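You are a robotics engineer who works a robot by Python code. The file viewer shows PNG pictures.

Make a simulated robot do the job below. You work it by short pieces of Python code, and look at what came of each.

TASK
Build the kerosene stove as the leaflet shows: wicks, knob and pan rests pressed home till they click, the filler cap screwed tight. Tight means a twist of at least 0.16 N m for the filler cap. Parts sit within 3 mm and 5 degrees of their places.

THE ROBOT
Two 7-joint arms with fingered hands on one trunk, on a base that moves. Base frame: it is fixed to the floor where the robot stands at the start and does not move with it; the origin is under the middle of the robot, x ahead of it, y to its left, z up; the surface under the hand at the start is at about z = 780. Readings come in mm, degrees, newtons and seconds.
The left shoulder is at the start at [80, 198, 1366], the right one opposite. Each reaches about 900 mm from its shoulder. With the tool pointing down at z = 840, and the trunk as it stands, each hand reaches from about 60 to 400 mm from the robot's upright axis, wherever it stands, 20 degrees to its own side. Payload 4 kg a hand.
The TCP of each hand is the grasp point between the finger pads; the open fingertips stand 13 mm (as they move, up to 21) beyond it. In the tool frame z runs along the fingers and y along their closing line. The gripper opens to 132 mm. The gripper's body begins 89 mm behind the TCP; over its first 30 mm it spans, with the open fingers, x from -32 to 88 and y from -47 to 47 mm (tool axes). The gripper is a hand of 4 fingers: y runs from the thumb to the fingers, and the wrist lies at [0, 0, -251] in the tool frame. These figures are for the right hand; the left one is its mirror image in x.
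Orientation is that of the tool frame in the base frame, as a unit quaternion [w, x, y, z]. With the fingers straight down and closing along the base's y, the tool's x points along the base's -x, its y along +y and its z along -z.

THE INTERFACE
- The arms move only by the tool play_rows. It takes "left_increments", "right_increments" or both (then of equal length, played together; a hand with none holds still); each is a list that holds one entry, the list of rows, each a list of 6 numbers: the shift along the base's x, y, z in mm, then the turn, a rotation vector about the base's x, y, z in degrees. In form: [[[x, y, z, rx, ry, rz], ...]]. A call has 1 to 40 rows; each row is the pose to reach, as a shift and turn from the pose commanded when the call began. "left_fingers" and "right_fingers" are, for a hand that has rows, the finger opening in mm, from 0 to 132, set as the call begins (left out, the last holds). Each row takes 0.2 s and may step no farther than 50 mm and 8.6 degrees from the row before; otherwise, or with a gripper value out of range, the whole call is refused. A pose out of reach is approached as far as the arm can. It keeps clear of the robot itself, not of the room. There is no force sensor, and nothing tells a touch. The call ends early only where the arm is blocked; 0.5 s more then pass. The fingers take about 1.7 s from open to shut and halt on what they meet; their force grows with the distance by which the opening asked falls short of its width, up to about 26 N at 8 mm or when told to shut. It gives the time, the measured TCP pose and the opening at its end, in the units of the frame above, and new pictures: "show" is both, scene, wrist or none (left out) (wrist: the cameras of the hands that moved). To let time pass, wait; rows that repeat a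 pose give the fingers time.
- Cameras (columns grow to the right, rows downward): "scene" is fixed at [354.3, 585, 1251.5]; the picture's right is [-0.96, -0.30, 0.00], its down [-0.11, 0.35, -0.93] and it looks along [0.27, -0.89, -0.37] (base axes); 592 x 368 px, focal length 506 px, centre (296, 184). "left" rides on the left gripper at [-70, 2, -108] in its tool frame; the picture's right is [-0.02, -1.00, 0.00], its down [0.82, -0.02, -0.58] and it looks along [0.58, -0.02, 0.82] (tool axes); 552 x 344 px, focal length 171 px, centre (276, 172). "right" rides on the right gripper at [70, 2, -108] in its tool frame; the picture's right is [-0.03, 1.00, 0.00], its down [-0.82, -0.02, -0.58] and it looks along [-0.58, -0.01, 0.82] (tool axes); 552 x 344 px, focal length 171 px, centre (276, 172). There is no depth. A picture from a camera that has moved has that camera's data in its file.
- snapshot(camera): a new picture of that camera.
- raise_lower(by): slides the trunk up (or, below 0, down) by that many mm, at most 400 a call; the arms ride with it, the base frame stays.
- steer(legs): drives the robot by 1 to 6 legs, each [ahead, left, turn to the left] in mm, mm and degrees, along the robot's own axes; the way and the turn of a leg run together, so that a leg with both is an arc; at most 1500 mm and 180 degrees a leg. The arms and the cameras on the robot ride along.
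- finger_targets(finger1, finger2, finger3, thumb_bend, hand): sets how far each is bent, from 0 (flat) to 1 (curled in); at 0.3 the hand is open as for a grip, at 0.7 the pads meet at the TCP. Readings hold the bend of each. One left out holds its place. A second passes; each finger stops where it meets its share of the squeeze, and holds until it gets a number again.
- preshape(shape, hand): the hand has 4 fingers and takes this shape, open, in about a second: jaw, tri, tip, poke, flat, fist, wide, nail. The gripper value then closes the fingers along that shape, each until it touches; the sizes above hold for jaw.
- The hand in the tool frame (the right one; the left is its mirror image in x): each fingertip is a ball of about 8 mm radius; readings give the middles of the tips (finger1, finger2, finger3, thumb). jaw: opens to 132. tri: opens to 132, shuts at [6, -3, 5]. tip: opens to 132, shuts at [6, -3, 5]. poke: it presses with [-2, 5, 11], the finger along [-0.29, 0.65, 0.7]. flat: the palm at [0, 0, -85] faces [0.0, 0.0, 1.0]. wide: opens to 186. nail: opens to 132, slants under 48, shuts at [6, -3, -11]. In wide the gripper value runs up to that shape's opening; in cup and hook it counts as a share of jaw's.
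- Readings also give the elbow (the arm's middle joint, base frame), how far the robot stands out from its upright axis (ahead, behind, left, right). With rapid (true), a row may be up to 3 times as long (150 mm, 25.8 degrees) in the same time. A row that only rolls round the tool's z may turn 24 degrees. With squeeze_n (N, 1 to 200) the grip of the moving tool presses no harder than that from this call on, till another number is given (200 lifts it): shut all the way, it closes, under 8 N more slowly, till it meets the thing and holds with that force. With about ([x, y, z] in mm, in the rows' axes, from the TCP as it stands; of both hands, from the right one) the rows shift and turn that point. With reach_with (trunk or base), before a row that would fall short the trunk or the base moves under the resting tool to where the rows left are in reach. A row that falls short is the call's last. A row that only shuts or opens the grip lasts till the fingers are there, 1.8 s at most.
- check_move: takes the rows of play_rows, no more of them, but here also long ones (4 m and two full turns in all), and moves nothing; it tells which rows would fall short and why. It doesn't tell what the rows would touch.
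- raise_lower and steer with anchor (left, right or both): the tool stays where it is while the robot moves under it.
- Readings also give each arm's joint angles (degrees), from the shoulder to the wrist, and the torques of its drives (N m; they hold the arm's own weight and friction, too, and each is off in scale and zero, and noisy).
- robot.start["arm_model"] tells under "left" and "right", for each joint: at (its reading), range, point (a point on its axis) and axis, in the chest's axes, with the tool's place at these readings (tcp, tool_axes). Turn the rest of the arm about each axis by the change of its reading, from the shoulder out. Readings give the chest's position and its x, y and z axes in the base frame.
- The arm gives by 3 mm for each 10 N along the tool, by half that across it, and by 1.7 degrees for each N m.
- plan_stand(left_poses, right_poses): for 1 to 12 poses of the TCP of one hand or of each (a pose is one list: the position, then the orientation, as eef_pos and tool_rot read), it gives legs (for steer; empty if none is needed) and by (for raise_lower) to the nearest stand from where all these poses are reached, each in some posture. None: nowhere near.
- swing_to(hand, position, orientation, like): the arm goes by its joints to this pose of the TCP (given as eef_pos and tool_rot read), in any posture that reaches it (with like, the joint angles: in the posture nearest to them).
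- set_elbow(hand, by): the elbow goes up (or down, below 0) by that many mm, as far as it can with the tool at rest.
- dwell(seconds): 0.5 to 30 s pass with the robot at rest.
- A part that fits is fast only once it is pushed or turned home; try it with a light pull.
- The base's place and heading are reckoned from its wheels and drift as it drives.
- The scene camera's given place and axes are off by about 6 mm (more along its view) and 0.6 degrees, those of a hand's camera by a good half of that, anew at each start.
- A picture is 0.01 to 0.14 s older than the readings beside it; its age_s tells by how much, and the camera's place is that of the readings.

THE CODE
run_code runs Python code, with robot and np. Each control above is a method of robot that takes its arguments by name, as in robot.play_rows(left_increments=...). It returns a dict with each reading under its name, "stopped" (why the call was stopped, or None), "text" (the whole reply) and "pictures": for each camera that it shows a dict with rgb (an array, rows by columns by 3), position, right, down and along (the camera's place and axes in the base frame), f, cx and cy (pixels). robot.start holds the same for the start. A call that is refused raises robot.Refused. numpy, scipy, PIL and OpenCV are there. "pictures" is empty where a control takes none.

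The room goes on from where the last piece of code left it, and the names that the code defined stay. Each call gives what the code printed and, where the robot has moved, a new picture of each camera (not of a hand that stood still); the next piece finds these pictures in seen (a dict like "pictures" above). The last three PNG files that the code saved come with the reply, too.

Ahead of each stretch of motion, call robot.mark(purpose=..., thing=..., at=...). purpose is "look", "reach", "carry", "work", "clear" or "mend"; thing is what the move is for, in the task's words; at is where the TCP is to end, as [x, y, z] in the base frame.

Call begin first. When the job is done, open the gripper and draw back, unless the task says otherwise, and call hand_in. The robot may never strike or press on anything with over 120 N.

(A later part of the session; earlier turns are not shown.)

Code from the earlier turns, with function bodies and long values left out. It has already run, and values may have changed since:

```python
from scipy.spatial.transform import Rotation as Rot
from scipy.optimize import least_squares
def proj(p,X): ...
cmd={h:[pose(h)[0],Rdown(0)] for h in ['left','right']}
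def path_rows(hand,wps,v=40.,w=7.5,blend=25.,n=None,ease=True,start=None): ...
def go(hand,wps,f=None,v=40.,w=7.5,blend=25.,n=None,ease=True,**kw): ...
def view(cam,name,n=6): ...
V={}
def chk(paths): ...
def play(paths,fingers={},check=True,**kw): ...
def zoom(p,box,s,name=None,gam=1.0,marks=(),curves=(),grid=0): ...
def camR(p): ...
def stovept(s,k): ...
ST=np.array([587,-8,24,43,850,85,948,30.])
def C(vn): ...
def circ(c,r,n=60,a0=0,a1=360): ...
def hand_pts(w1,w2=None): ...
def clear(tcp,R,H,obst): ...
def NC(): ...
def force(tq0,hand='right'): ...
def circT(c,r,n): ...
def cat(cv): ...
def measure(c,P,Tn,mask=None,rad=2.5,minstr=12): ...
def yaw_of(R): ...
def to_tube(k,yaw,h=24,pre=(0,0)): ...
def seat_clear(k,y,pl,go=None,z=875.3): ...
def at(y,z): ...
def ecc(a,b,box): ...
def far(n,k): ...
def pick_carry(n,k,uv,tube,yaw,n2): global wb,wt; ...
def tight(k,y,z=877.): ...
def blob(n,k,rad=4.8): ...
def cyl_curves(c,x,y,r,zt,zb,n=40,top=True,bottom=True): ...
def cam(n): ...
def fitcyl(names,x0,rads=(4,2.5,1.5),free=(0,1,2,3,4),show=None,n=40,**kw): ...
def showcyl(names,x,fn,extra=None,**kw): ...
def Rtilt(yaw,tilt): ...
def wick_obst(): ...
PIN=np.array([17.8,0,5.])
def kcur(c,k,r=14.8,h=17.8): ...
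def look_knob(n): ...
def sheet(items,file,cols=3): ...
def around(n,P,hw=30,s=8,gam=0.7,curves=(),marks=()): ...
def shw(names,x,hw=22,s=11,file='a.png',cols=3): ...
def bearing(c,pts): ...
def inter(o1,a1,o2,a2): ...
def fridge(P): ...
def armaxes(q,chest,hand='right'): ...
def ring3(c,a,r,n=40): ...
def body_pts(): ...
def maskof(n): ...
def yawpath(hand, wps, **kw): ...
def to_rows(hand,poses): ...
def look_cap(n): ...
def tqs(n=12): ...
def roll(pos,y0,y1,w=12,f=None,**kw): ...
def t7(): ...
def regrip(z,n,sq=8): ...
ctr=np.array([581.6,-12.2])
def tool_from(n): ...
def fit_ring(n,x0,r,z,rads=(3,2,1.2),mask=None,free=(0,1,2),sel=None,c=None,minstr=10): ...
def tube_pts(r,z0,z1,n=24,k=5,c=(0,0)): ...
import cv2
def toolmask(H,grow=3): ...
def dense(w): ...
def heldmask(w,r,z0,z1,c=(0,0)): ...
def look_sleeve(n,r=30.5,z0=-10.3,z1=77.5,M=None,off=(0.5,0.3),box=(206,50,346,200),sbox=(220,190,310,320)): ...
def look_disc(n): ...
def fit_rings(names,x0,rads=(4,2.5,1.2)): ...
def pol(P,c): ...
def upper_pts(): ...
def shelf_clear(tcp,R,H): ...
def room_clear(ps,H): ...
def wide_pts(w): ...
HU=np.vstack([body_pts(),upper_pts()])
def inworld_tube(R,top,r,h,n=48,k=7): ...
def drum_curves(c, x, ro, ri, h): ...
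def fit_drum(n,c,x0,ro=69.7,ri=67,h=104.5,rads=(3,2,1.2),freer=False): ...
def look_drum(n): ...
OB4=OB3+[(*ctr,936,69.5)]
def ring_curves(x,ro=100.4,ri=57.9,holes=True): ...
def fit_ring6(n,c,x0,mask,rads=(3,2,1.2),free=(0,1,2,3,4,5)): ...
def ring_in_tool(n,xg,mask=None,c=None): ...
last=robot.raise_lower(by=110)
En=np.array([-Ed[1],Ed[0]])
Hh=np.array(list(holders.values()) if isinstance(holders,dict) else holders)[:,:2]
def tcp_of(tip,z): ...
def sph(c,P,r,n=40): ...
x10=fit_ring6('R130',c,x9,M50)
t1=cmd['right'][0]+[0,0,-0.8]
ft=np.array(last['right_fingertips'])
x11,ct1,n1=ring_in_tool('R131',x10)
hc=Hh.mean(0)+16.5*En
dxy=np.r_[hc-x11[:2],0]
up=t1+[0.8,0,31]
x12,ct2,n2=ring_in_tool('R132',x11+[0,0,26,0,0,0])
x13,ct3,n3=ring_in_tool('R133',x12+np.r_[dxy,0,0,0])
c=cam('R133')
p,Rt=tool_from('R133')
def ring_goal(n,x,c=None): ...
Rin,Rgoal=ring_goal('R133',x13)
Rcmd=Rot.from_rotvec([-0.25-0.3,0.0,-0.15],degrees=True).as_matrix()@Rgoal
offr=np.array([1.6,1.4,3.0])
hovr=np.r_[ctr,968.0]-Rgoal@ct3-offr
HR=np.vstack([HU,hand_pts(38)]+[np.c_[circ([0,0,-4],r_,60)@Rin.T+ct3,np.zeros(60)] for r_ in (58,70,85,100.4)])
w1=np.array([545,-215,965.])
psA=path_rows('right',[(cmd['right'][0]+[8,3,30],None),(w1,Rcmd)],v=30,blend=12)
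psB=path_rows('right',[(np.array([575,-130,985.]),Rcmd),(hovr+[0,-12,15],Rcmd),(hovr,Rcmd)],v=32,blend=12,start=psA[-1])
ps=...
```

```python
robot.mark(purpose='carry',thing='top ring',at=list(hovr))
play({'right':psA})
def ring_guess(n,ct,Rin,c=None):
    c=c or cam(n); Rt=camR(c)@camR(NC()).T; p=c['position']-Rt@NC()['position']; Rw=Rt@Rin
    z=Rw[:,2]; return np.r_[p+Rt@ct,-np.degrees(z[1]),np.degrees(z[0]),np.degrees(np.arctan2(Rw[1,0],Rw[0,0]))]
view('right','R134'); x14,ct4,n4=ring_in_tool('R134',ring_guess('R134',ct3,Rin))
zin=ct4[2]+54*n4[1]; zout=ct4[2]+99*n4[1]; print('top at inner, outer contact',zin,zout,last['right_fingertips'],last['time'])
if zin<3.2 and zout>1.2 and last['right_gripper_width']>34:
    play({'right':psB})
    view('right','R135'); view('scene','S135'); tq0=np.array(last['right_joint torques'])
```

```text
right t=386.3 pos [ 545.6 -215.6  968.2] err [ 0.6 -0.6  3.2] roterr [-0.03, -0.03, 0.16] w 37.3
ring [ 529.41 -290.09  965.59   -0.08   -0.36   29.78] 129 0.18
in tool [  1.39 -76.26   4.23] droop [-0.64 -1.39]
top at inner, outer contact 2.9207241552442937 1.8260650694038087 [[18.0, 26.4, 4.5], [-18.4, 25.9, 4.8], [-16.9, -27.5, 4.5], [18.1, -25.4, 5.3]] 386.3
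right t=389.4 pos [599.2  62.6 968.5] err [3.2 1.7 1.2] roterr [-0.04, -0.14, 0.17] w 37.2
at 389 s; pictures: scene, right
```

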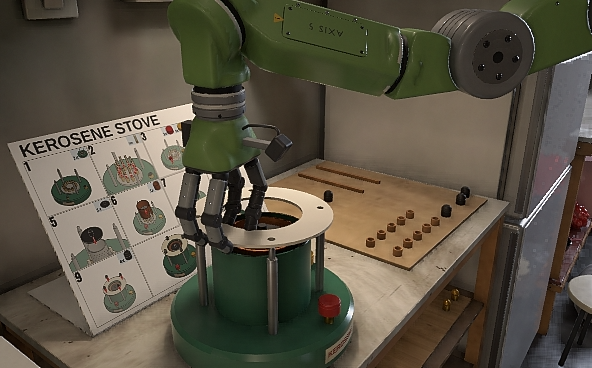

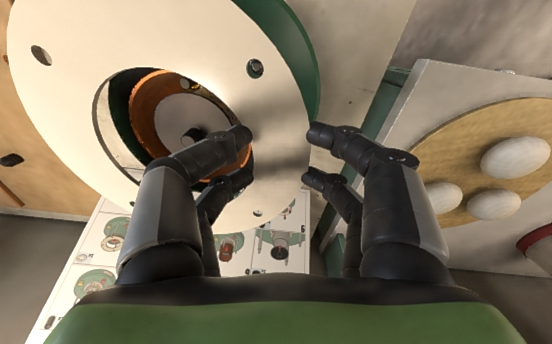

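```python
pins=np.array([stovept(ST,'p'+k) for k in 'dabc']); print(pins)
def look_ring(n,show=True):
    c0=cam(n); x,ct,nr=ring_in_tool(n,ring_guess(n,ct4,Rin),c=c0); print('contacts',round(ct[2]+54*nr[1],2),round(ct[2]+99*nr[1],2),force(tq0))
    cs=C('S'+n[1:]); Rl=Rot.from_rotvec([x[3],x[4],0],degrees=True).as_matrix()
    Ms=np.zeros((368,592),np.uint8); p,Rt=tool_from(n)
    for P_ in np.vstack([dense(38)]):
        W=p+Rt@P_[:3]; uv=proj(cs,W[None])[0]; cv2.circle(Ms,(int(uv[0]),int(uv[1])),int(P_[3]*0.9+4),1,-1)
    xs=fit_ring6('S'+n[1:],cs,x,Ms>0,rads=(3,2,1.2),free=(0,1,5))
    if show:
        cur=lambda c_:[proj(c_,ring_curves(x)[0])]+[(proj(c_,circ(q_,2.3,14)),(255,0,255)) for q_ in pins]+[(proj(c_,circ(q_-[0,0,2],3.5,14)),(255,255,0)) for q_ in pins]
        ims=[]
        for q_ in pins[[1,2,0]]:
            uv=proj(c0,q_[None]+[0,0,5])[0].astype(int); ims.append(zoom(V[n],(uv[0]-20,uv[1]-20,uv[0]+20,uv[1]+20),12,None,0.7,curves=cur(c0)))
        ims.append(zoom(V[n],(120,50,270,200),3.2,None,0.7,curves=[proj(c0,circ([581.1,-12.2,934],53,90)),proj(c0,circ([581.0,-12.4,930],35.7,60)),proj(c0,circ([581.0,-12.4,946],6,20))]))
        sheet(ims,'a.png',2)
        zoom(V['S'+n[1:]],(185,180,340,270),9,'b.png',gam=0.75,curves=[proj(cs,ring_curves(xs)[0])]+[(proj(cs,circ(q_,2.3,14)),(255,0,255)) for q_ in pins])
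    return x,xs
x15,xs15=look_ring('R135')
```

```text
[[655.2  29.3 956. ]
 [540.   61.4 956. ]
 [508.  -53.8 956. ]
 [623.1 -85.8 956. ]]
ring [583.69 -10.51 966.11   1.11  -0.77  30.04] 139 0.11
in tool [  1.32 -76.79   6.27] droop [-0.53 -2.74]
contacts 3.69 1.53 (array([0., 0., 0.]), -0.0)
ring [582.8  -11.36 966.11   1.11  -0.77  30.03] 116 0.11
at 389 s; pictures: a.png, b.png
```

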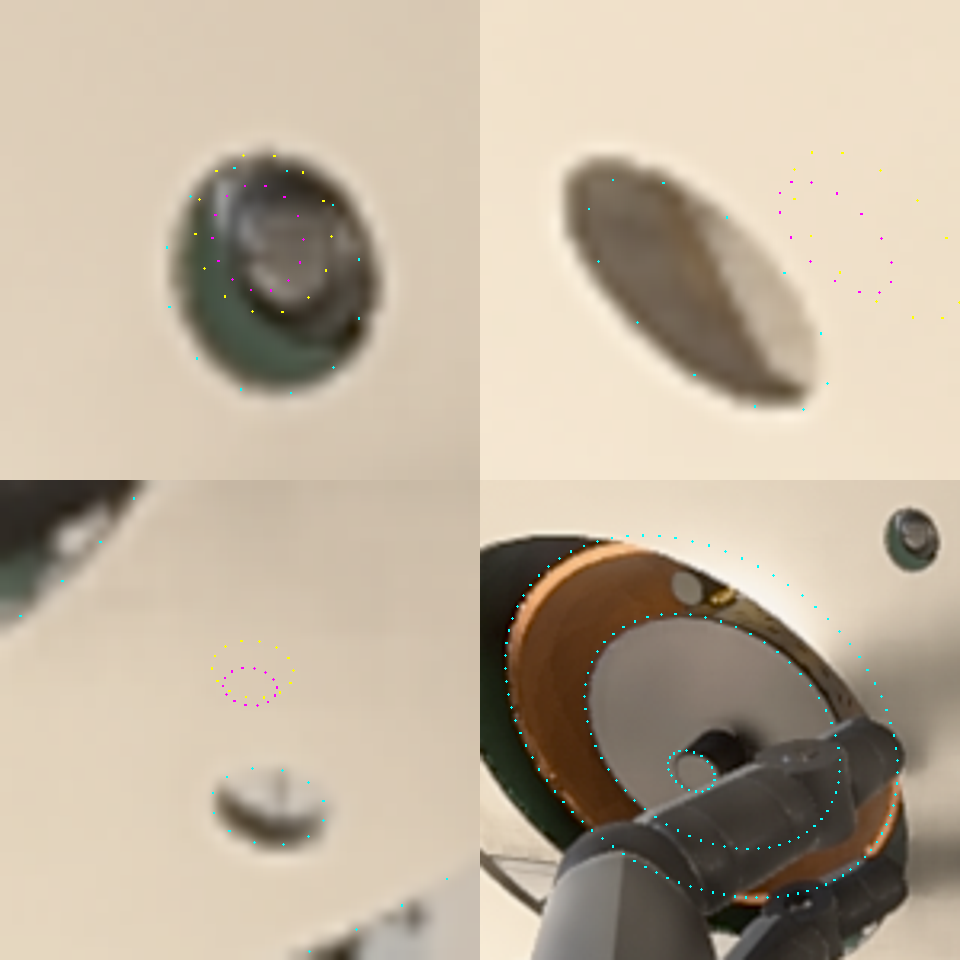

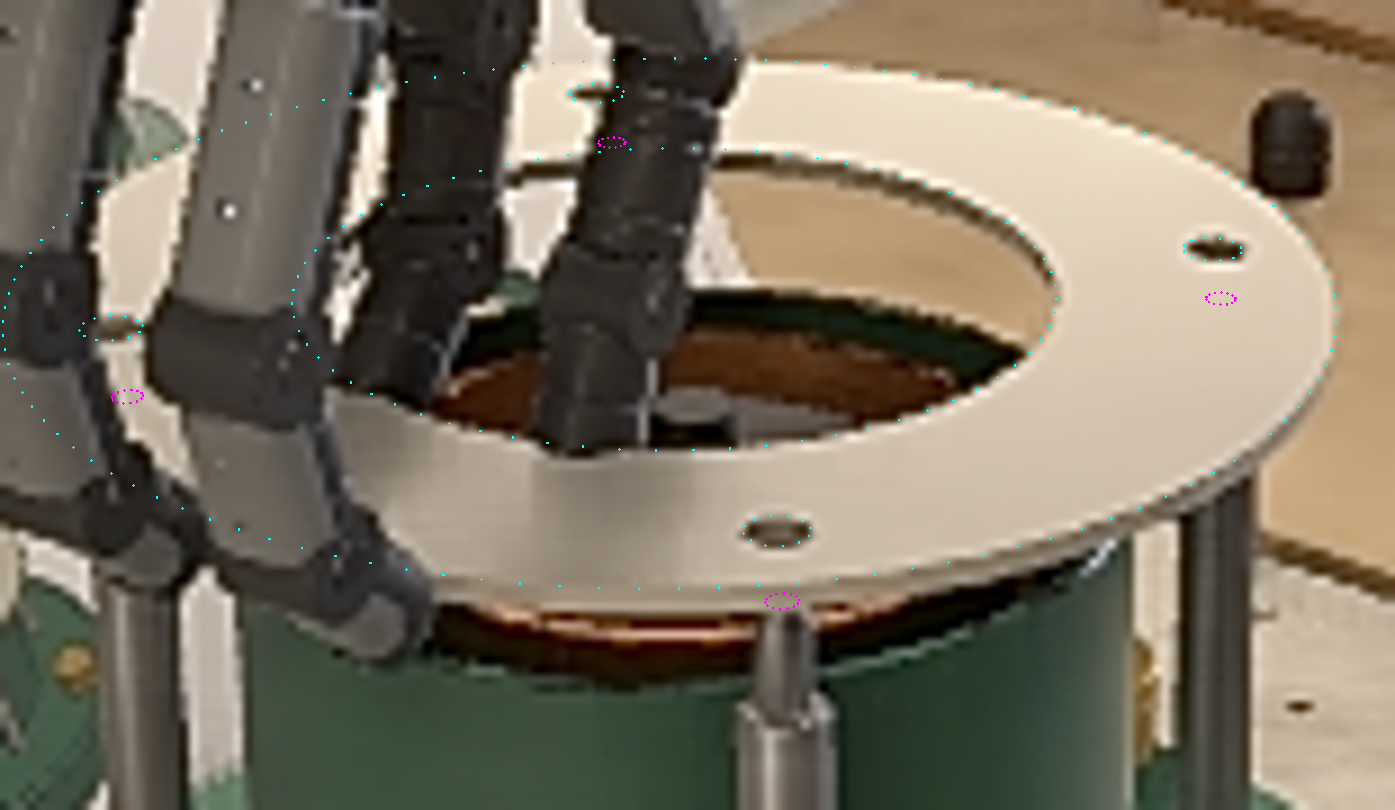

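```python
dR=Rot.from_rotvec([-1.2,0.75,-0.55],degrees=True).as_matrix()
p0,R0_=cmd['right']; cen0=p0+R0_@np.array([1.3,-76.8,6.3])
R1=dR@R0_; p1=cen0+[-1.2,-0.7,0]-R1@np.array([1.3,-76.8,6.3])
print(p1-p0)
robot.mark(purpose='carry',thing='top ring',at=list(p1+[0,0,-20]))
play({'right':[(p1+[0,0,-1.5],R1),(p1+[0,0,-5],R1),(p1+[0,0,-9],R1),(p1+[0,0,-13],R1)]})
view('right','R136'); view('scene','S136'); ct4=np.array([1.3,-76.8,6.5]); x16,xs16=look_ring('R136')
```

```text
[-0.4 -0.8 -1.8]
right t=390.7 pos [598.8  61.8 954.4] err [3.2 1.6 1.9] roterr [0.19, -0.23, 0.13] w 37.2
ring [582.22 -13.45 952.83   0.26  -0.01  29.53] 134 0.11
in tool [  1.2  -76.81   6.53] droop [-0.55 -2.91]
contacts 3.79 1.51 (array([-1.1, -1.2,  0.8]), 0.19436012991346416)
ring [581.75 -12.97 952.83   0.26  -0.01  29.86] 113 0.1
at 391 s; pictures: scene, right, a.png, b.png
```

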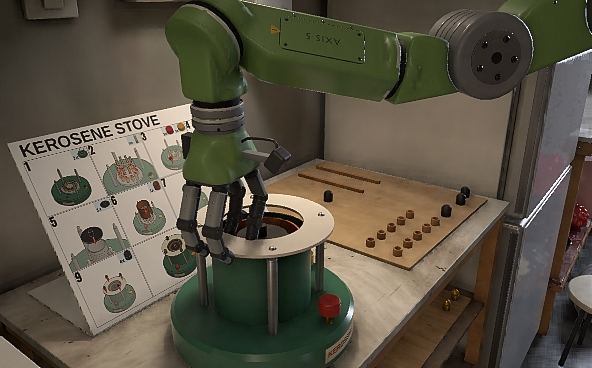

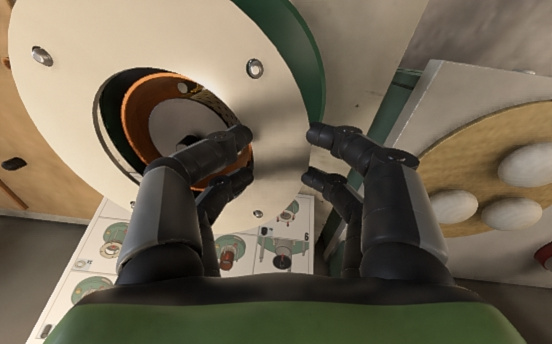

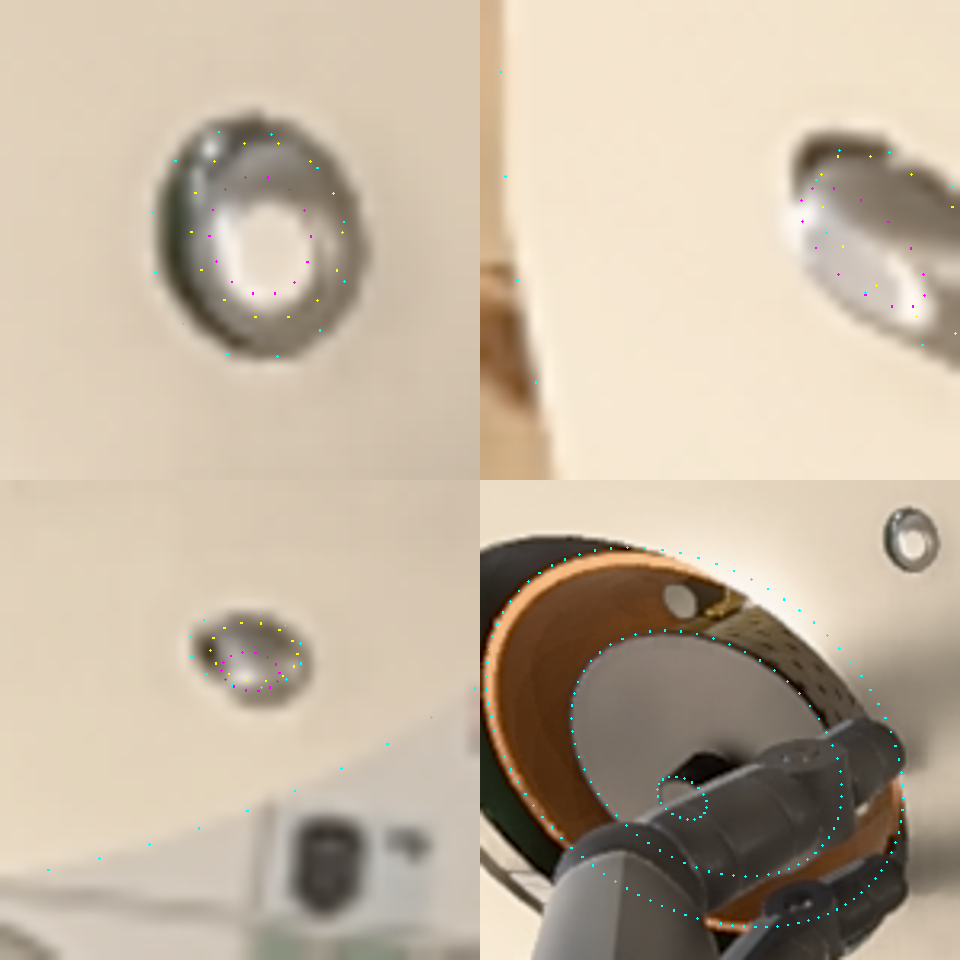

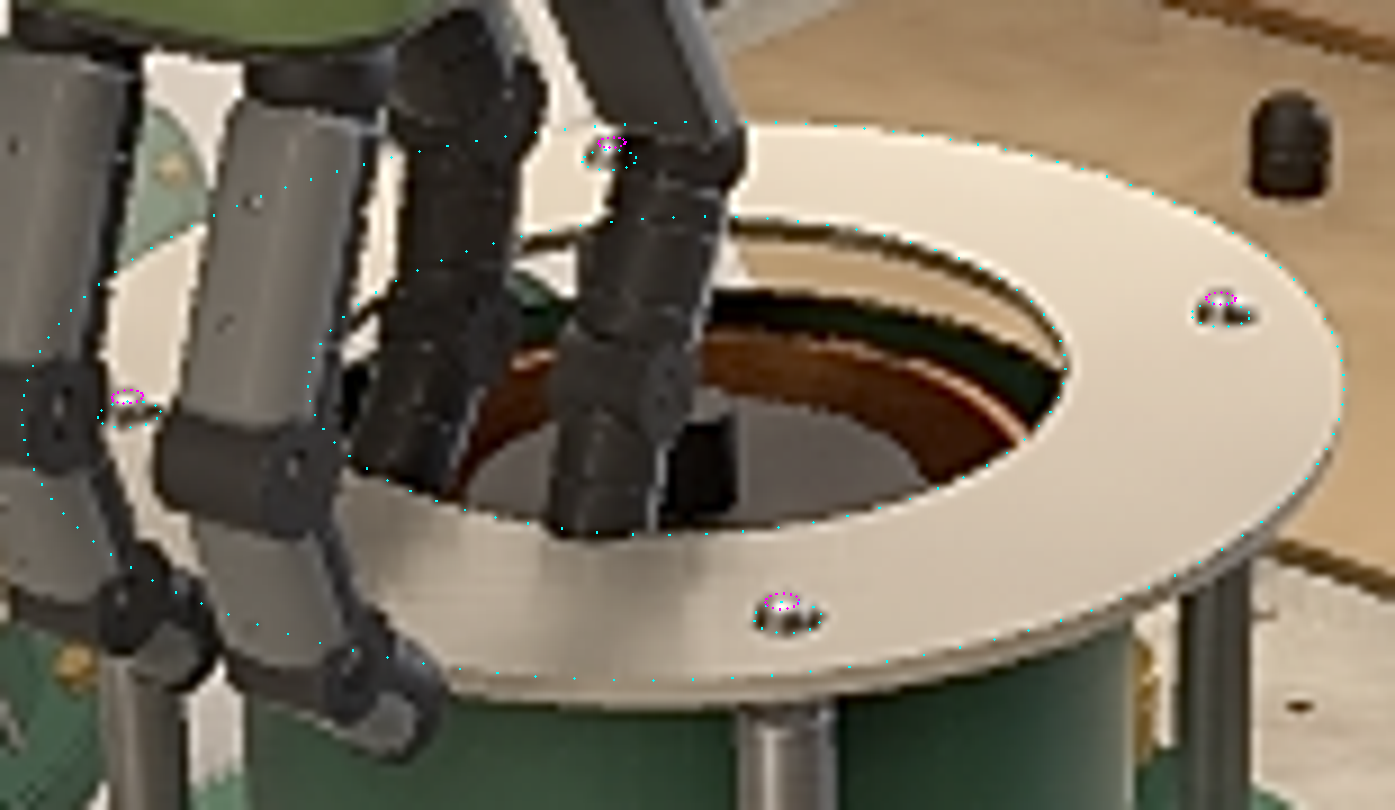

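```python
p1=cmd['right'][0]+[0,0.3,-8.8]
go('right',[(p1,None)],v=4); print(force(tq0))
robot.mark(purpose='clear',thing='top ring',at=list(p1+[0,0,40]))
go('right',[(p1,None)],f=52,n=1)
if last['right_gripper_width']<47: go('right',[(p1,None)],n=1)
view('right','R137'); view('scene','S137'); MR=heldmask(52,0,0,0); ct4=np.array([1.3,-76.8,7.5]); x17,xs17=look_ring('R137'); print(last['right_fingertips'])
```

```text
right t=391.8 pos [597.8  61.8 946.8] err [2.2 1.4 3.1] roterr [0.19, -0.23, 0.13] w 37.1
(array([-0.2, -0.6,  0.5]), 0.4522256486124239)
right t=393.2 pos [597.5  61.5 946.8] err [1.9 1.1 3.1] roterr [-0.02, -0.09, 0.24] w 52.5
ring [582.21 -13.24 944.39  -0.04  -0.17  29.6 ] 131 0.11
in tool [  0.61 -76.45   7.39] droop [-0.46 -2.91]
contacts 4.65 2.36 (array([-0.4, -0.8,  1.6]), 1.3471466622538275)
ring [581.58 -12.52 944.39  -0.04  -0.17  29.82] 108 0.11
[[17.8, 34.5, 4.8], [-18.3, 33.9, 5.3], [-18.0, -34.0, 5.1], [17.5, -34.3, 5.8]]
at 393 s; pictures: scene, right, a.png, b.png
```

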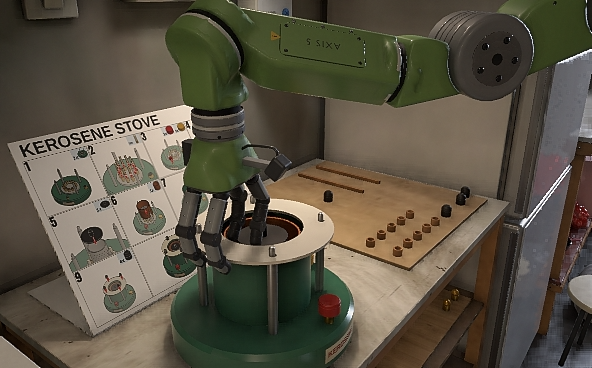

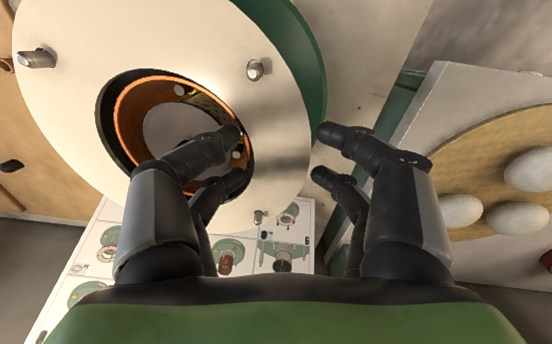

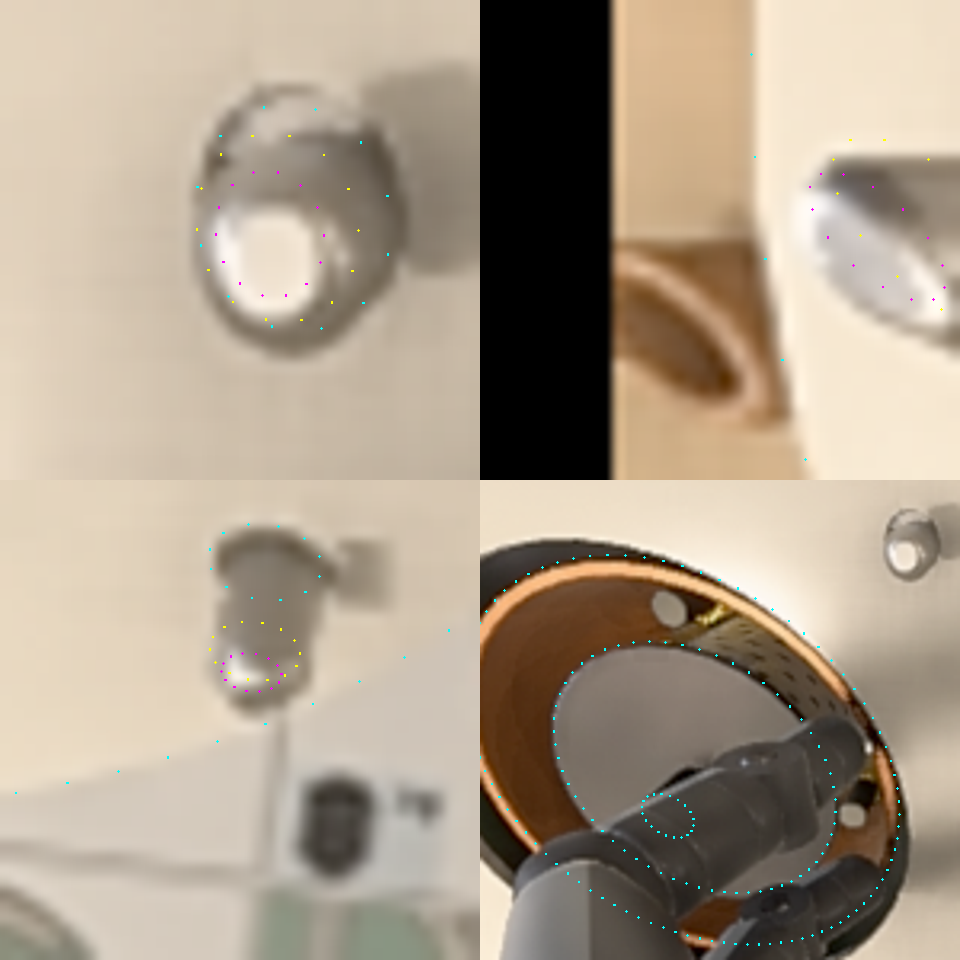

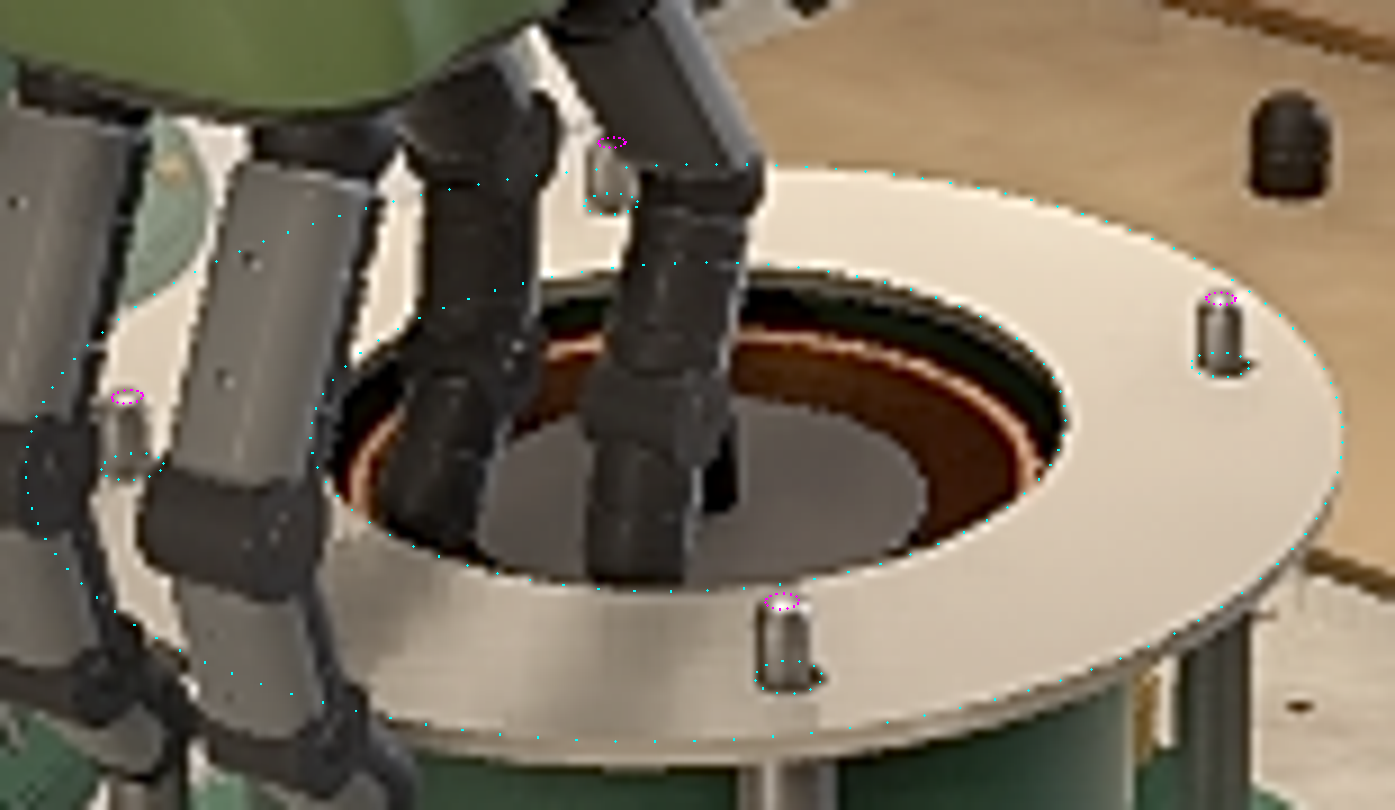

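```python
def rest_curves(c,x,y,zb,r=11.0,hs=19,rt=7,h=27):
    return cyl_curves(c,x,y,r,zb+hs,zb,top=False)+[circT(np.array([x,y,zb+h]),rt,20)]
rs=[np.array(a,float) for a in [(286,-612),(297,-564),(329,-485),(589,-489)]]
items=[]
for r_,names in zip(rs,[['R91','R2','S124'],['R91','R92','S124'],['R91','R92','R3'],['R127','R130','S124']]):
    for n in names: items.append(around(n,[*r_,800],26 if n[0]=='R' else 13,400/(52 if n[0]=='R' else 26),gam=0.5,curves=[proj(cam(n),cat(rest_curves(cam(n),*r_,788))[0])]))
sheet(items,'a.png',3)
```

```text
at 393 s; pictures: a.png
```

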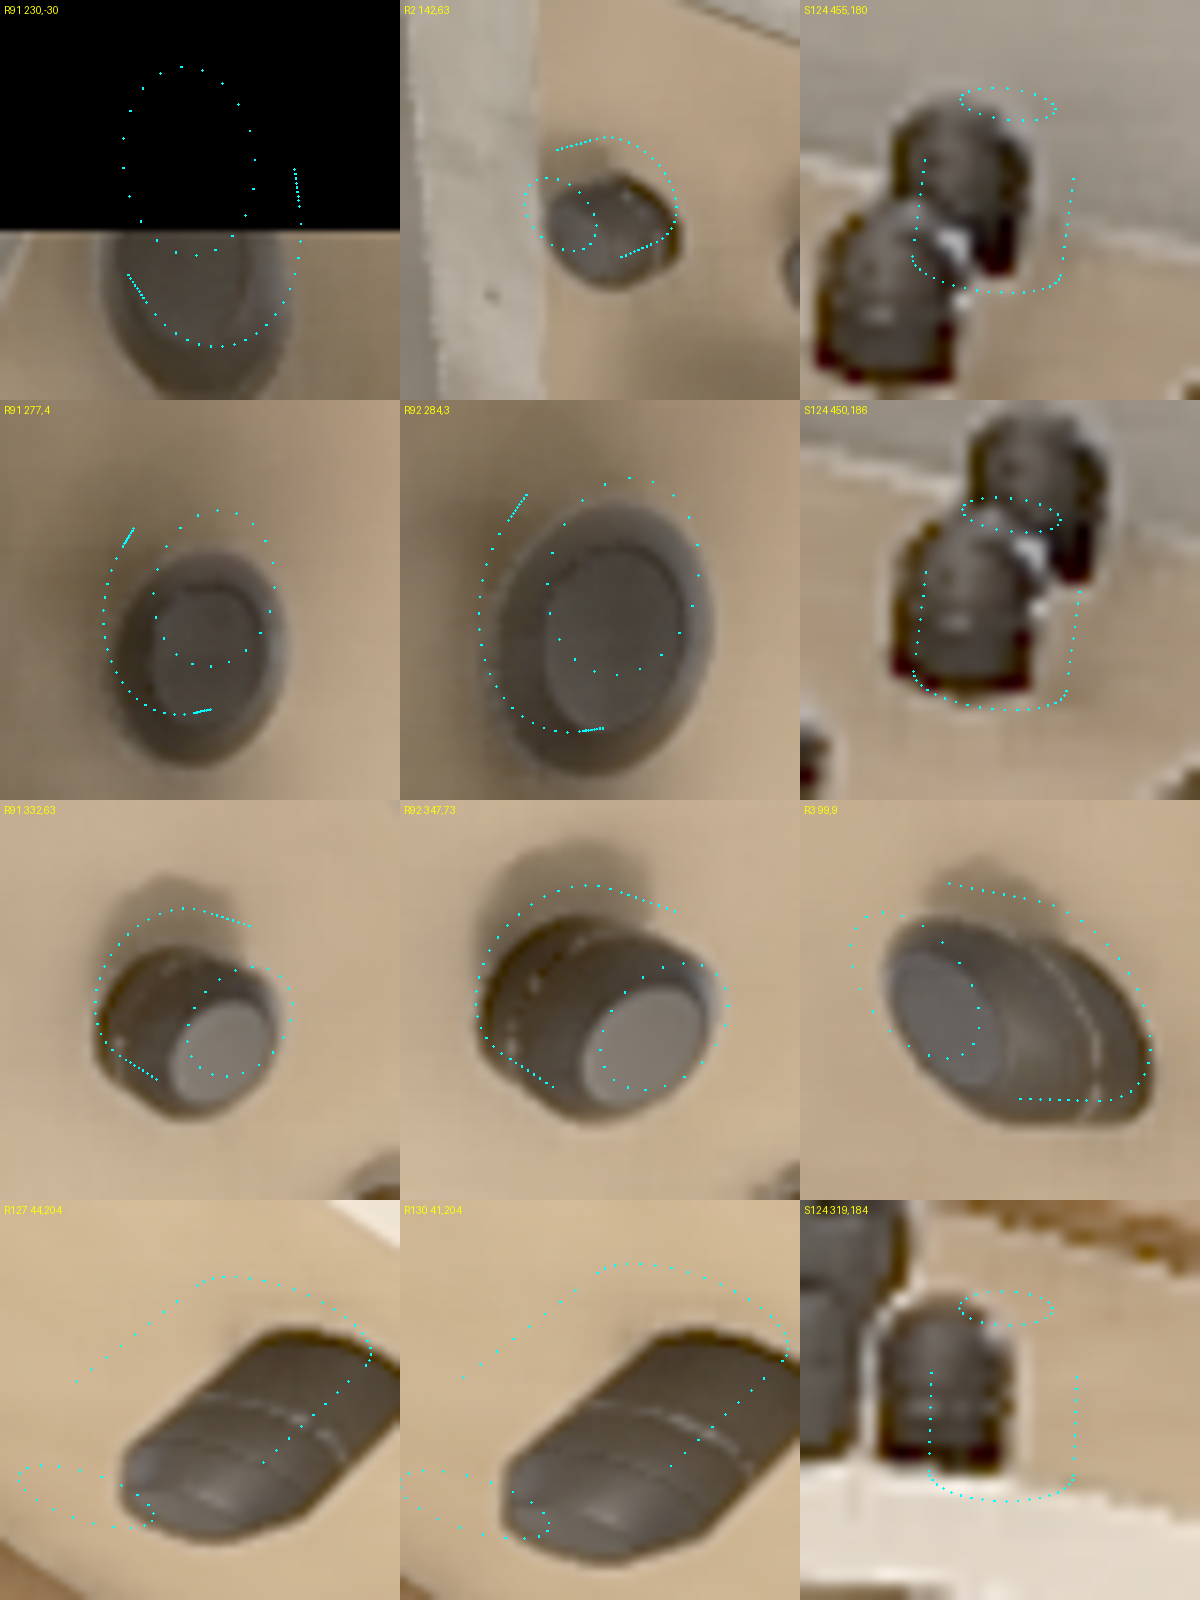

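```python
RV_=[['R2','R60','R3'],['R91','R92','R2','R3'],['R91','R92','R3','R2','S124','R118'],['R127','R130','S137','R118','R119','R102']]
def fit_rests(xy,sh,views,rads=(4,2.5,1.5,1.0),freesh=True):
    x=np.r_[np.ravel(xy),sh]; k=len(xy)
    def cur(y,i,n): return cat(rest_curves(cam(n),y[2*i],y[2*i+1],y[-1],*y[-5:-1]))
    for j,rad in enumerate(rads):
        ms={(i,n):measure(cam(n),*cur(x,i,n),None,rad,7) for i in range(k) for n in views[i]}
        nf=len(x) if (freesh and j>0) else 2*k
        def f(d):
            y=x.copy(); y[:nf]+=d
            return np.r_[np.concatenate([((proj(cam(n),cur(y,i,n)[0])-m)*nn).sum(1)[ok]/0.5 for (i,n),(m,nn,ok) in ms.items()]),(y[-5:]-sh)/[1,.5,1,2,1]]
        o=least_squares(f,np.zeros(nf),loss='cauchy'); x[:nf]+=o.x
    print(x,np.median(np.abs(o.fun))*.5); return x[:2*k].reshape(-1,2),x[-5:]
rs,RSH=fit_rests([(291.5,-612),(301,-563.5),(333,-483.5),(598,-489.5)],np.array([10.0,19,6.8,24.5,787.8]),RV_)
items=[]
for r_,names in zip(rs,[['R3','R2','S124'],['R91','R92','S124'],['R91','R92','R3'],['R127','R119','S137']]):
    for n in names: items.append(around(n,[*r_,800],26 if n[0]=='R' else 13,400/(52 if n[0]=='R' else 26),gam=0.5,curves=[proj(cam(n),cat(rest_curves(cam(n),*r_,RSH[-1],*RSH[:-1]))[0])]))
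sheet(items,'a.png',3)
```

```text
[ 292.6 -611.5  302.3 -562.4  332.6 -484.4  599.  -490.9   10.5   19.
    7.    23.3  789.7] 0.2043198759733995
at 393 s; pictures: a.png
```

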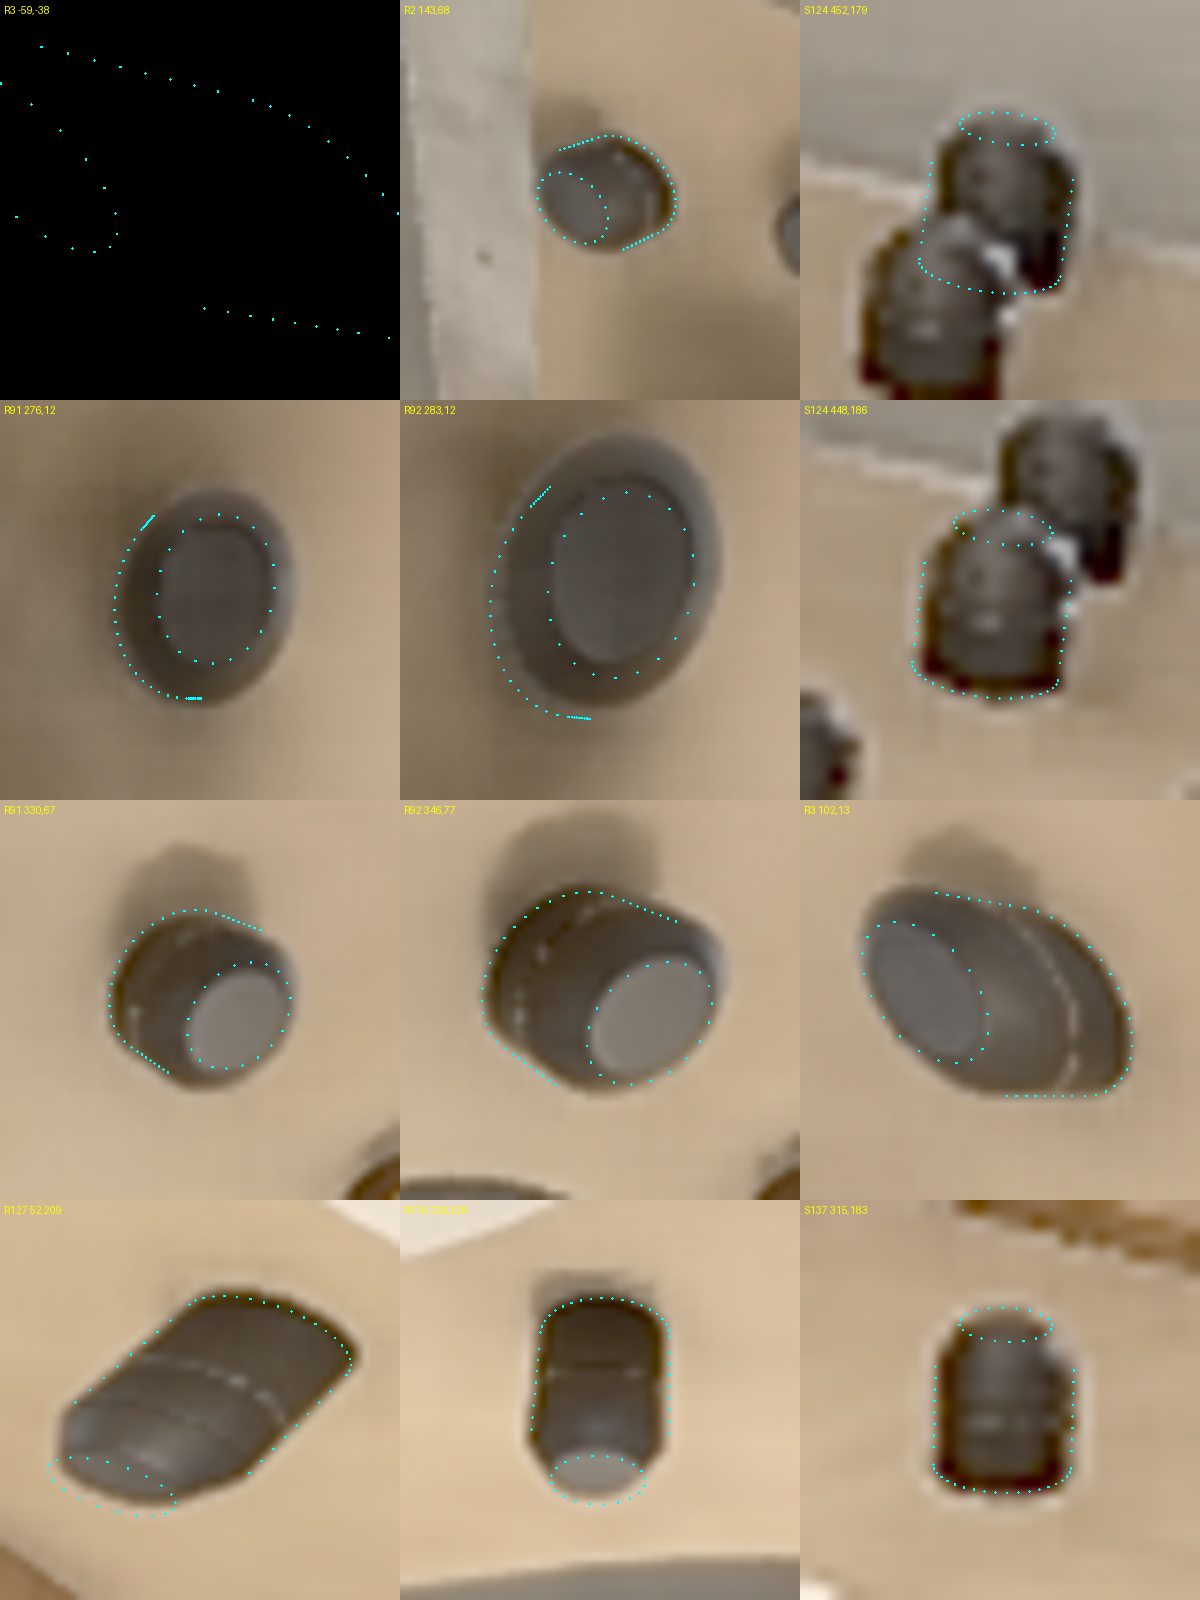

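```python
# ring pose in the stove frame, from the three pins seen in R137
c=cam('R137'); obs=[]
for q_,t_ in zip(pins[[1,2,0]],[(273,263),(395,258),(245,195)]):
    uv=proj(c,q_[None]+[0,0,5])[0].astype(int); obs.append(uv-20+np.array(t_)/12)
def f(e):
    Rz=Rot.from_euler('z',e[3],degrees=True).as_matrix(); P=(pins[[1,2,0]]-np.r_[ctr,0])@Rz.T+np.r_[ctr,0]+e[:3]
    return np.r_[(proj(c,P)-np.array(obs)).ravel()/0.4,e[3]/0.3]
o=least_squares(f,np.zeros(4)); print(o.x,o.fun)
RING=x17-np.r_[o.x[:3],0,0,o.x[3]]; RING[3:5]=0; print(RING)
OBR=OB4+[(*ctr,944,100.4)]
TILT=-12; ZP=789.3+14
def rest_obst(skip): return [(*rs[j],813,10.5) for j in left if j!=skip]+[(*h_,803,9) for h_ in Hh]
left=[0,1,2,3]; setp=[]
def stove_obst(): return OBR+[(*pins[k][:2],968,10.5) for k in setp]
offt=np.array([1.6,1.2,3.0])
H36=np.vstack([HU,hand_pts(36)])
def grasp_pose(i,yaw): R=Rtilt(yaw,TILT); return np.r_[rs[i],ZP]-R@np.array(PIN)-offt,R
for i,yaws in [(3,(-20,0)),(2,(-20,-40)),(1,(-30,-45,-60)),(0,(-30,-45,-60,-75))]:
    for y in yaws:
        g,R=grasp_pose(i,y); print(i,y,round(clear(g+offt,R,H36,rest_obst(i)),1),room_clear([(g+offt,R)],H36))
```

```text
[ 0.7 -0.4  0.4 -0.1] [-0.9 -0.5  0.7 -0.6  0.3  1.9 -0.5]
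[581.5 -12.9 944.    0.    0.   29.7]
3 -20 123.1 [ 85.5 236.  153.9]
3 0 122.3 [ 83.6 227.7 150.1]
2 -20 10.7 [328.7 152.3 333. ]
2 -40 12.3 [326.5 146.8 333.4]
1 -30 4.8 [334.3  65.2 399.6]
1 -45 -3.6 [330.4  62.8 402.8]
1 -60 -8.0 [324.5  63.9 403.2]
0 -30 0.2 [337.5  15.7 437.7]
0 -45 6.6 [332.5  13.2 441.8]
0 -60 14.9 [325.8  14.3 440.6]
0 -75 23.7 [317.7  18.9 441.7]
at 393 s; pictures: none, as the robot has not moved
```

```python
NV=[138]
def shot(scene=True):
    n='R%d'%NV[0]; NV[0]+=1; view('right',n)
    if scene: view('scene','S'+n[1:])
    return n
M36=heldmask(36,0,0,0)
def fit_rest_xy(n,xy,zb=789.3,mask=None,c=None,rads=(3,2,1.2),freez=False):
    c=c or cam(n); x=np.r_[xy,zb]; k=3 if freez else 2
    cur=lambda y:cat(rest_curves(c,y[0],y[1],y[2],10.3,19,6.6,23.4))
    for rad in rads:
        m,nn,ok=measure(c,*cur(x),mask,rad,6)
        def f(d):
            y=x.copy(); y[:k]+=d; return ((proj(c,cur(y)[0])-m)*nn).sum(1)[ok]/0.4
        o=least_squares(f,np.zeros(k),loss='cauchy'); x[:k]+=o.x
    print('rest',x,ok.sum(),round(np.median(np.abs(o.fun))*.4,2)); return x,proj(c,cur(x)[0])
def to_rest(i,yaw,via):
    g,R=grasp_pose(i,yaw)
    wps=[(cmd['right'][0]+[0,0,42],None)]+via(g,R)+[(g+[0,0,60],R),(g+[0,0,32],R)]
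    ps=path_rows('right',wps,v=42,blend=16)
    cl=min(clear(p_+offt,R_,H36,stove_obst()+rest_obst(-1)) for p_,R_ in ps[1:]); rc=room_clear([(p_+offt,R_) for p_,R_ in ps],H36); print(len(ps),'clear',round(cl,1),rc)
    assert cl>8 and rc.min()>12
    robot.mark(purpose='reach',thing='pan rest',at=list(g))
    return ps,g,R
def look_rest(i,R):
    n=shot(); x,cur=fit_rest_xy(n,rs[i],mask=M36); p,Rt=tool_from(n); off=p-cmd['right'][0]
    uv=cur.mean(0).astype(int); zoom(V[n],(uv[0]-45,uv[1]-35,uv[0]+45,uv[1]+55),9,'a.png',gam=0.55,curves=[cur])
    g=np.r_[x[:2],ZP]-R@np.array(PIN)-np.r_[off[:2],offt[2]]; print('off',off,'grasp',g); return g
ps,g,R=to_rest(3,-15,lambda g,R:[(np.array([590,-60,1002.]),Rtilt(-12,-4)),(np.array([590,-200,985.]),Rtilt(-14,-9)),(g+[-10,50,105],R)])
play({'right':ps[:2]},{'right':52})
play({'right':ps[2:]},{'right':36})
g=look_rest(3,R)
cs=C('S%d'%(NV[0]-1)); zoom(V['S%d'%(NV[0]-1)],(185,190,345,290),9,'b.png',gam=0.75,curves=[proj(cs,ring_curves(RING)[0])]+[(proj(cs,circ(q_,2.3,14)),(255,0,255)) for q_ in pins])
```

```text
18 clear 19.1 [ 71.7 235.4 103.4]
right t=394.1 pos [595.8  51.5 990.2] err [0.6 0.  4.5] roterr [-0.07, -0.06, 0.15] w 52.5
right t=398.4 pos [ 615.  -495.5  841.2] err [1.8 0.9 0.3] roterr [0.23, 0.27, -0.01] w 37.2
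rest [ 599.2 -488.   789.3] 46 0.32
off [2.  2.6 1.6] grasp [ 613.  -494.8  808.9]
at 398 s; pictures: scene, right, a.png, b.png
```

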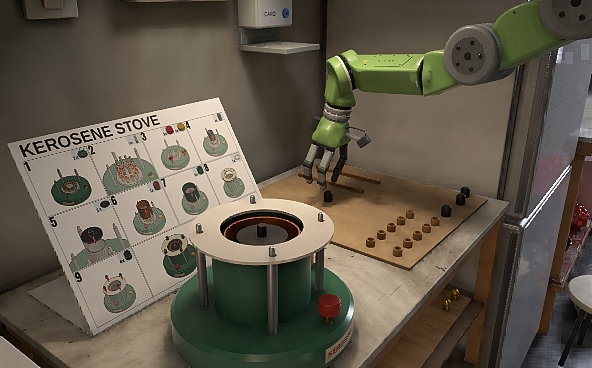

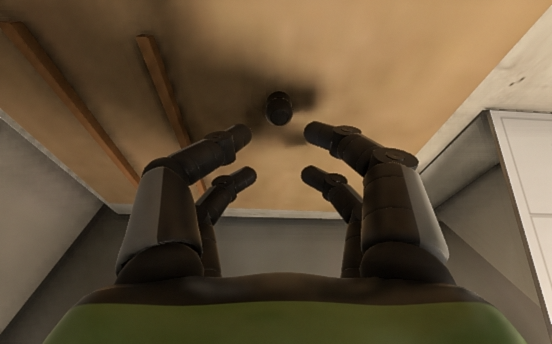

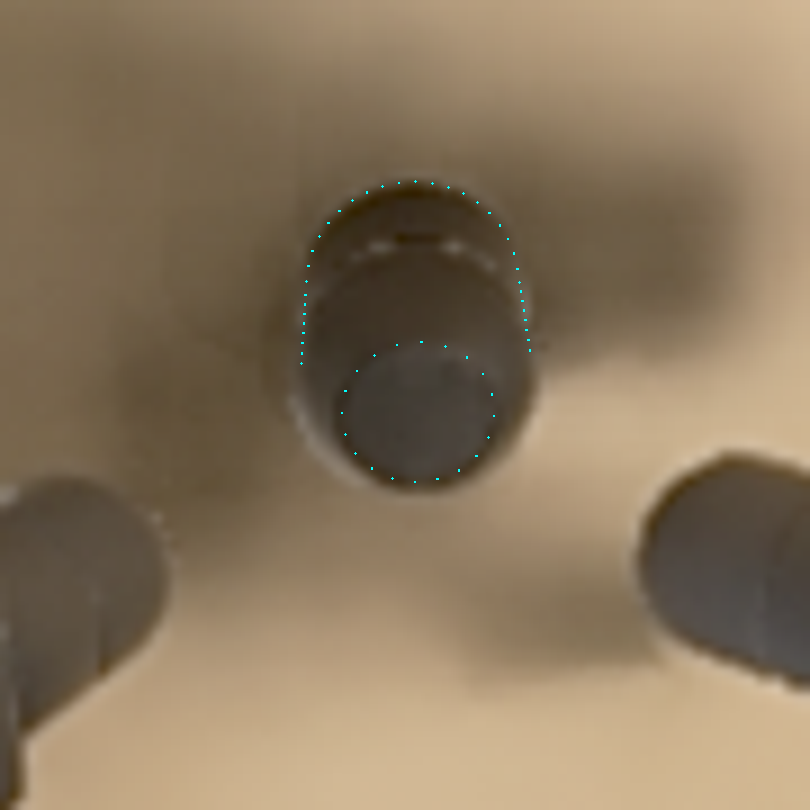

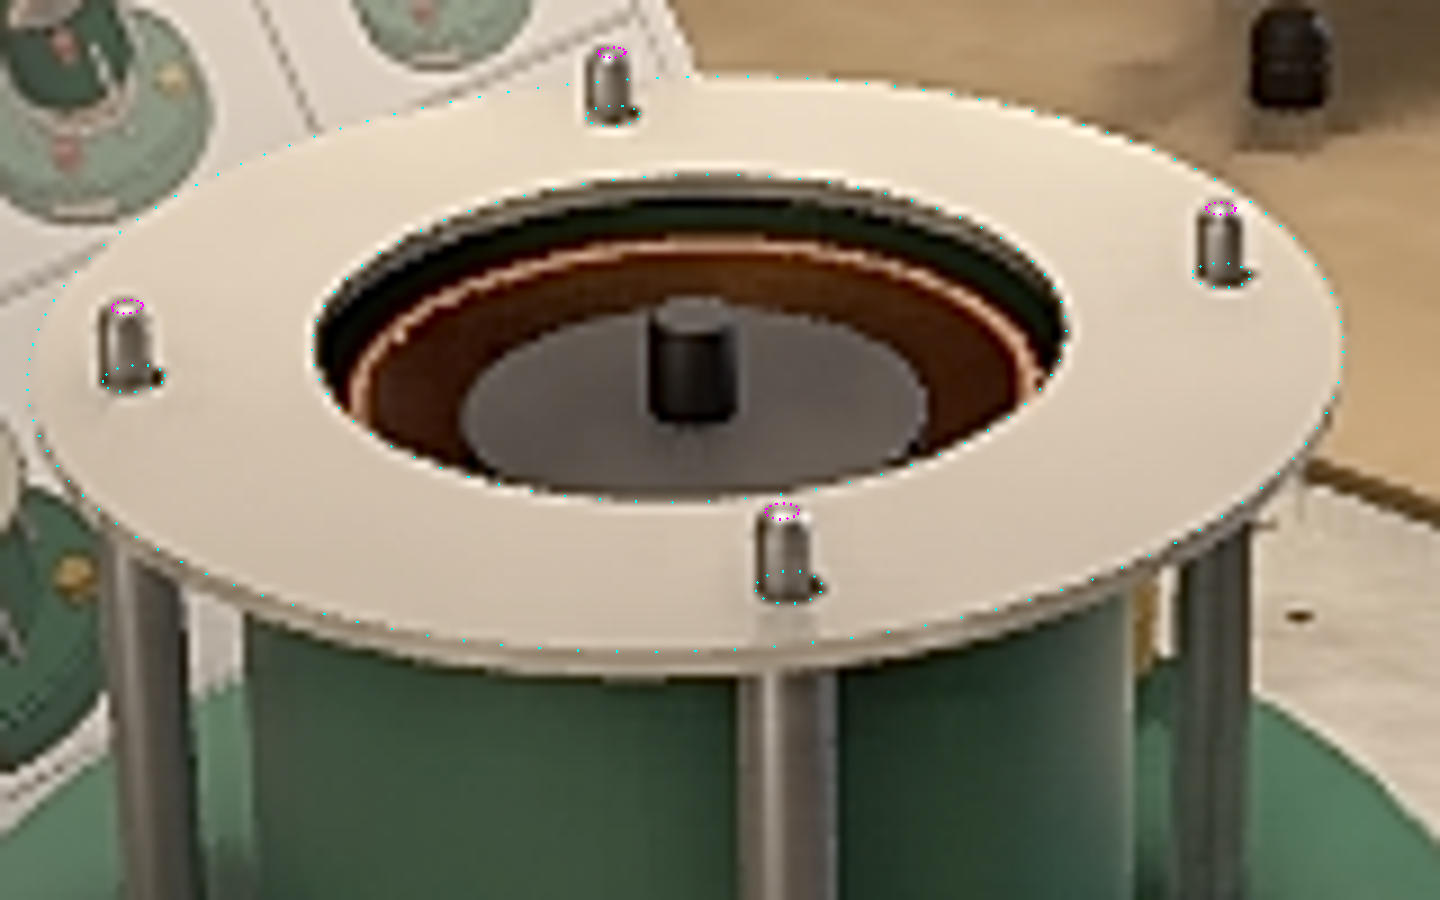

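```python
def rest_in_tool(n,xy,zb,mask,freez=True):
    x,cur=fit_rest_xy(n,xy,zb,mask=mask,freez=freez); p,Rt=tool_from(n)
    uv=cur.mean(0).astype(int); im=zoom(V[n],(uv[0]-45,uv[1]-35,uv[0]+45,uv[1]+45),9,None,0.55,curves=[cur])
    return Rt.T@(x-p),Rt.T@(x+[0,0,14]-p),im,x
def descend_rest(i,g):
    go('right',[(g,None)],v=16)
    n=shot(False); b,m,im,x=rest_in_tool(n,rs[i],789.3,M36,False); b2,m2,_,_=rest_in_tool(n,x[:2],789.3,M36,True); print('pinch point on axis in tool',m,m2); im.save('a.png'); return m,m2
m,m2=descend_rest(3,g)
```

```text
right t=399.7 pos [ 614.  -493.8  810.7] err [1.  1.  1.8] roterr [0.22, 0.27, 0.11] w 37.2
rest [ 599.7 -490.5  789.3] 47 0.25
rest [ 597.9 -490.2  792.6] 49 0.18
pinch point on axis in tool [16.5 -1.   5.4] [17.6 -1.2  1.8]
at 400 s; pictures: scene, right, a.png
```

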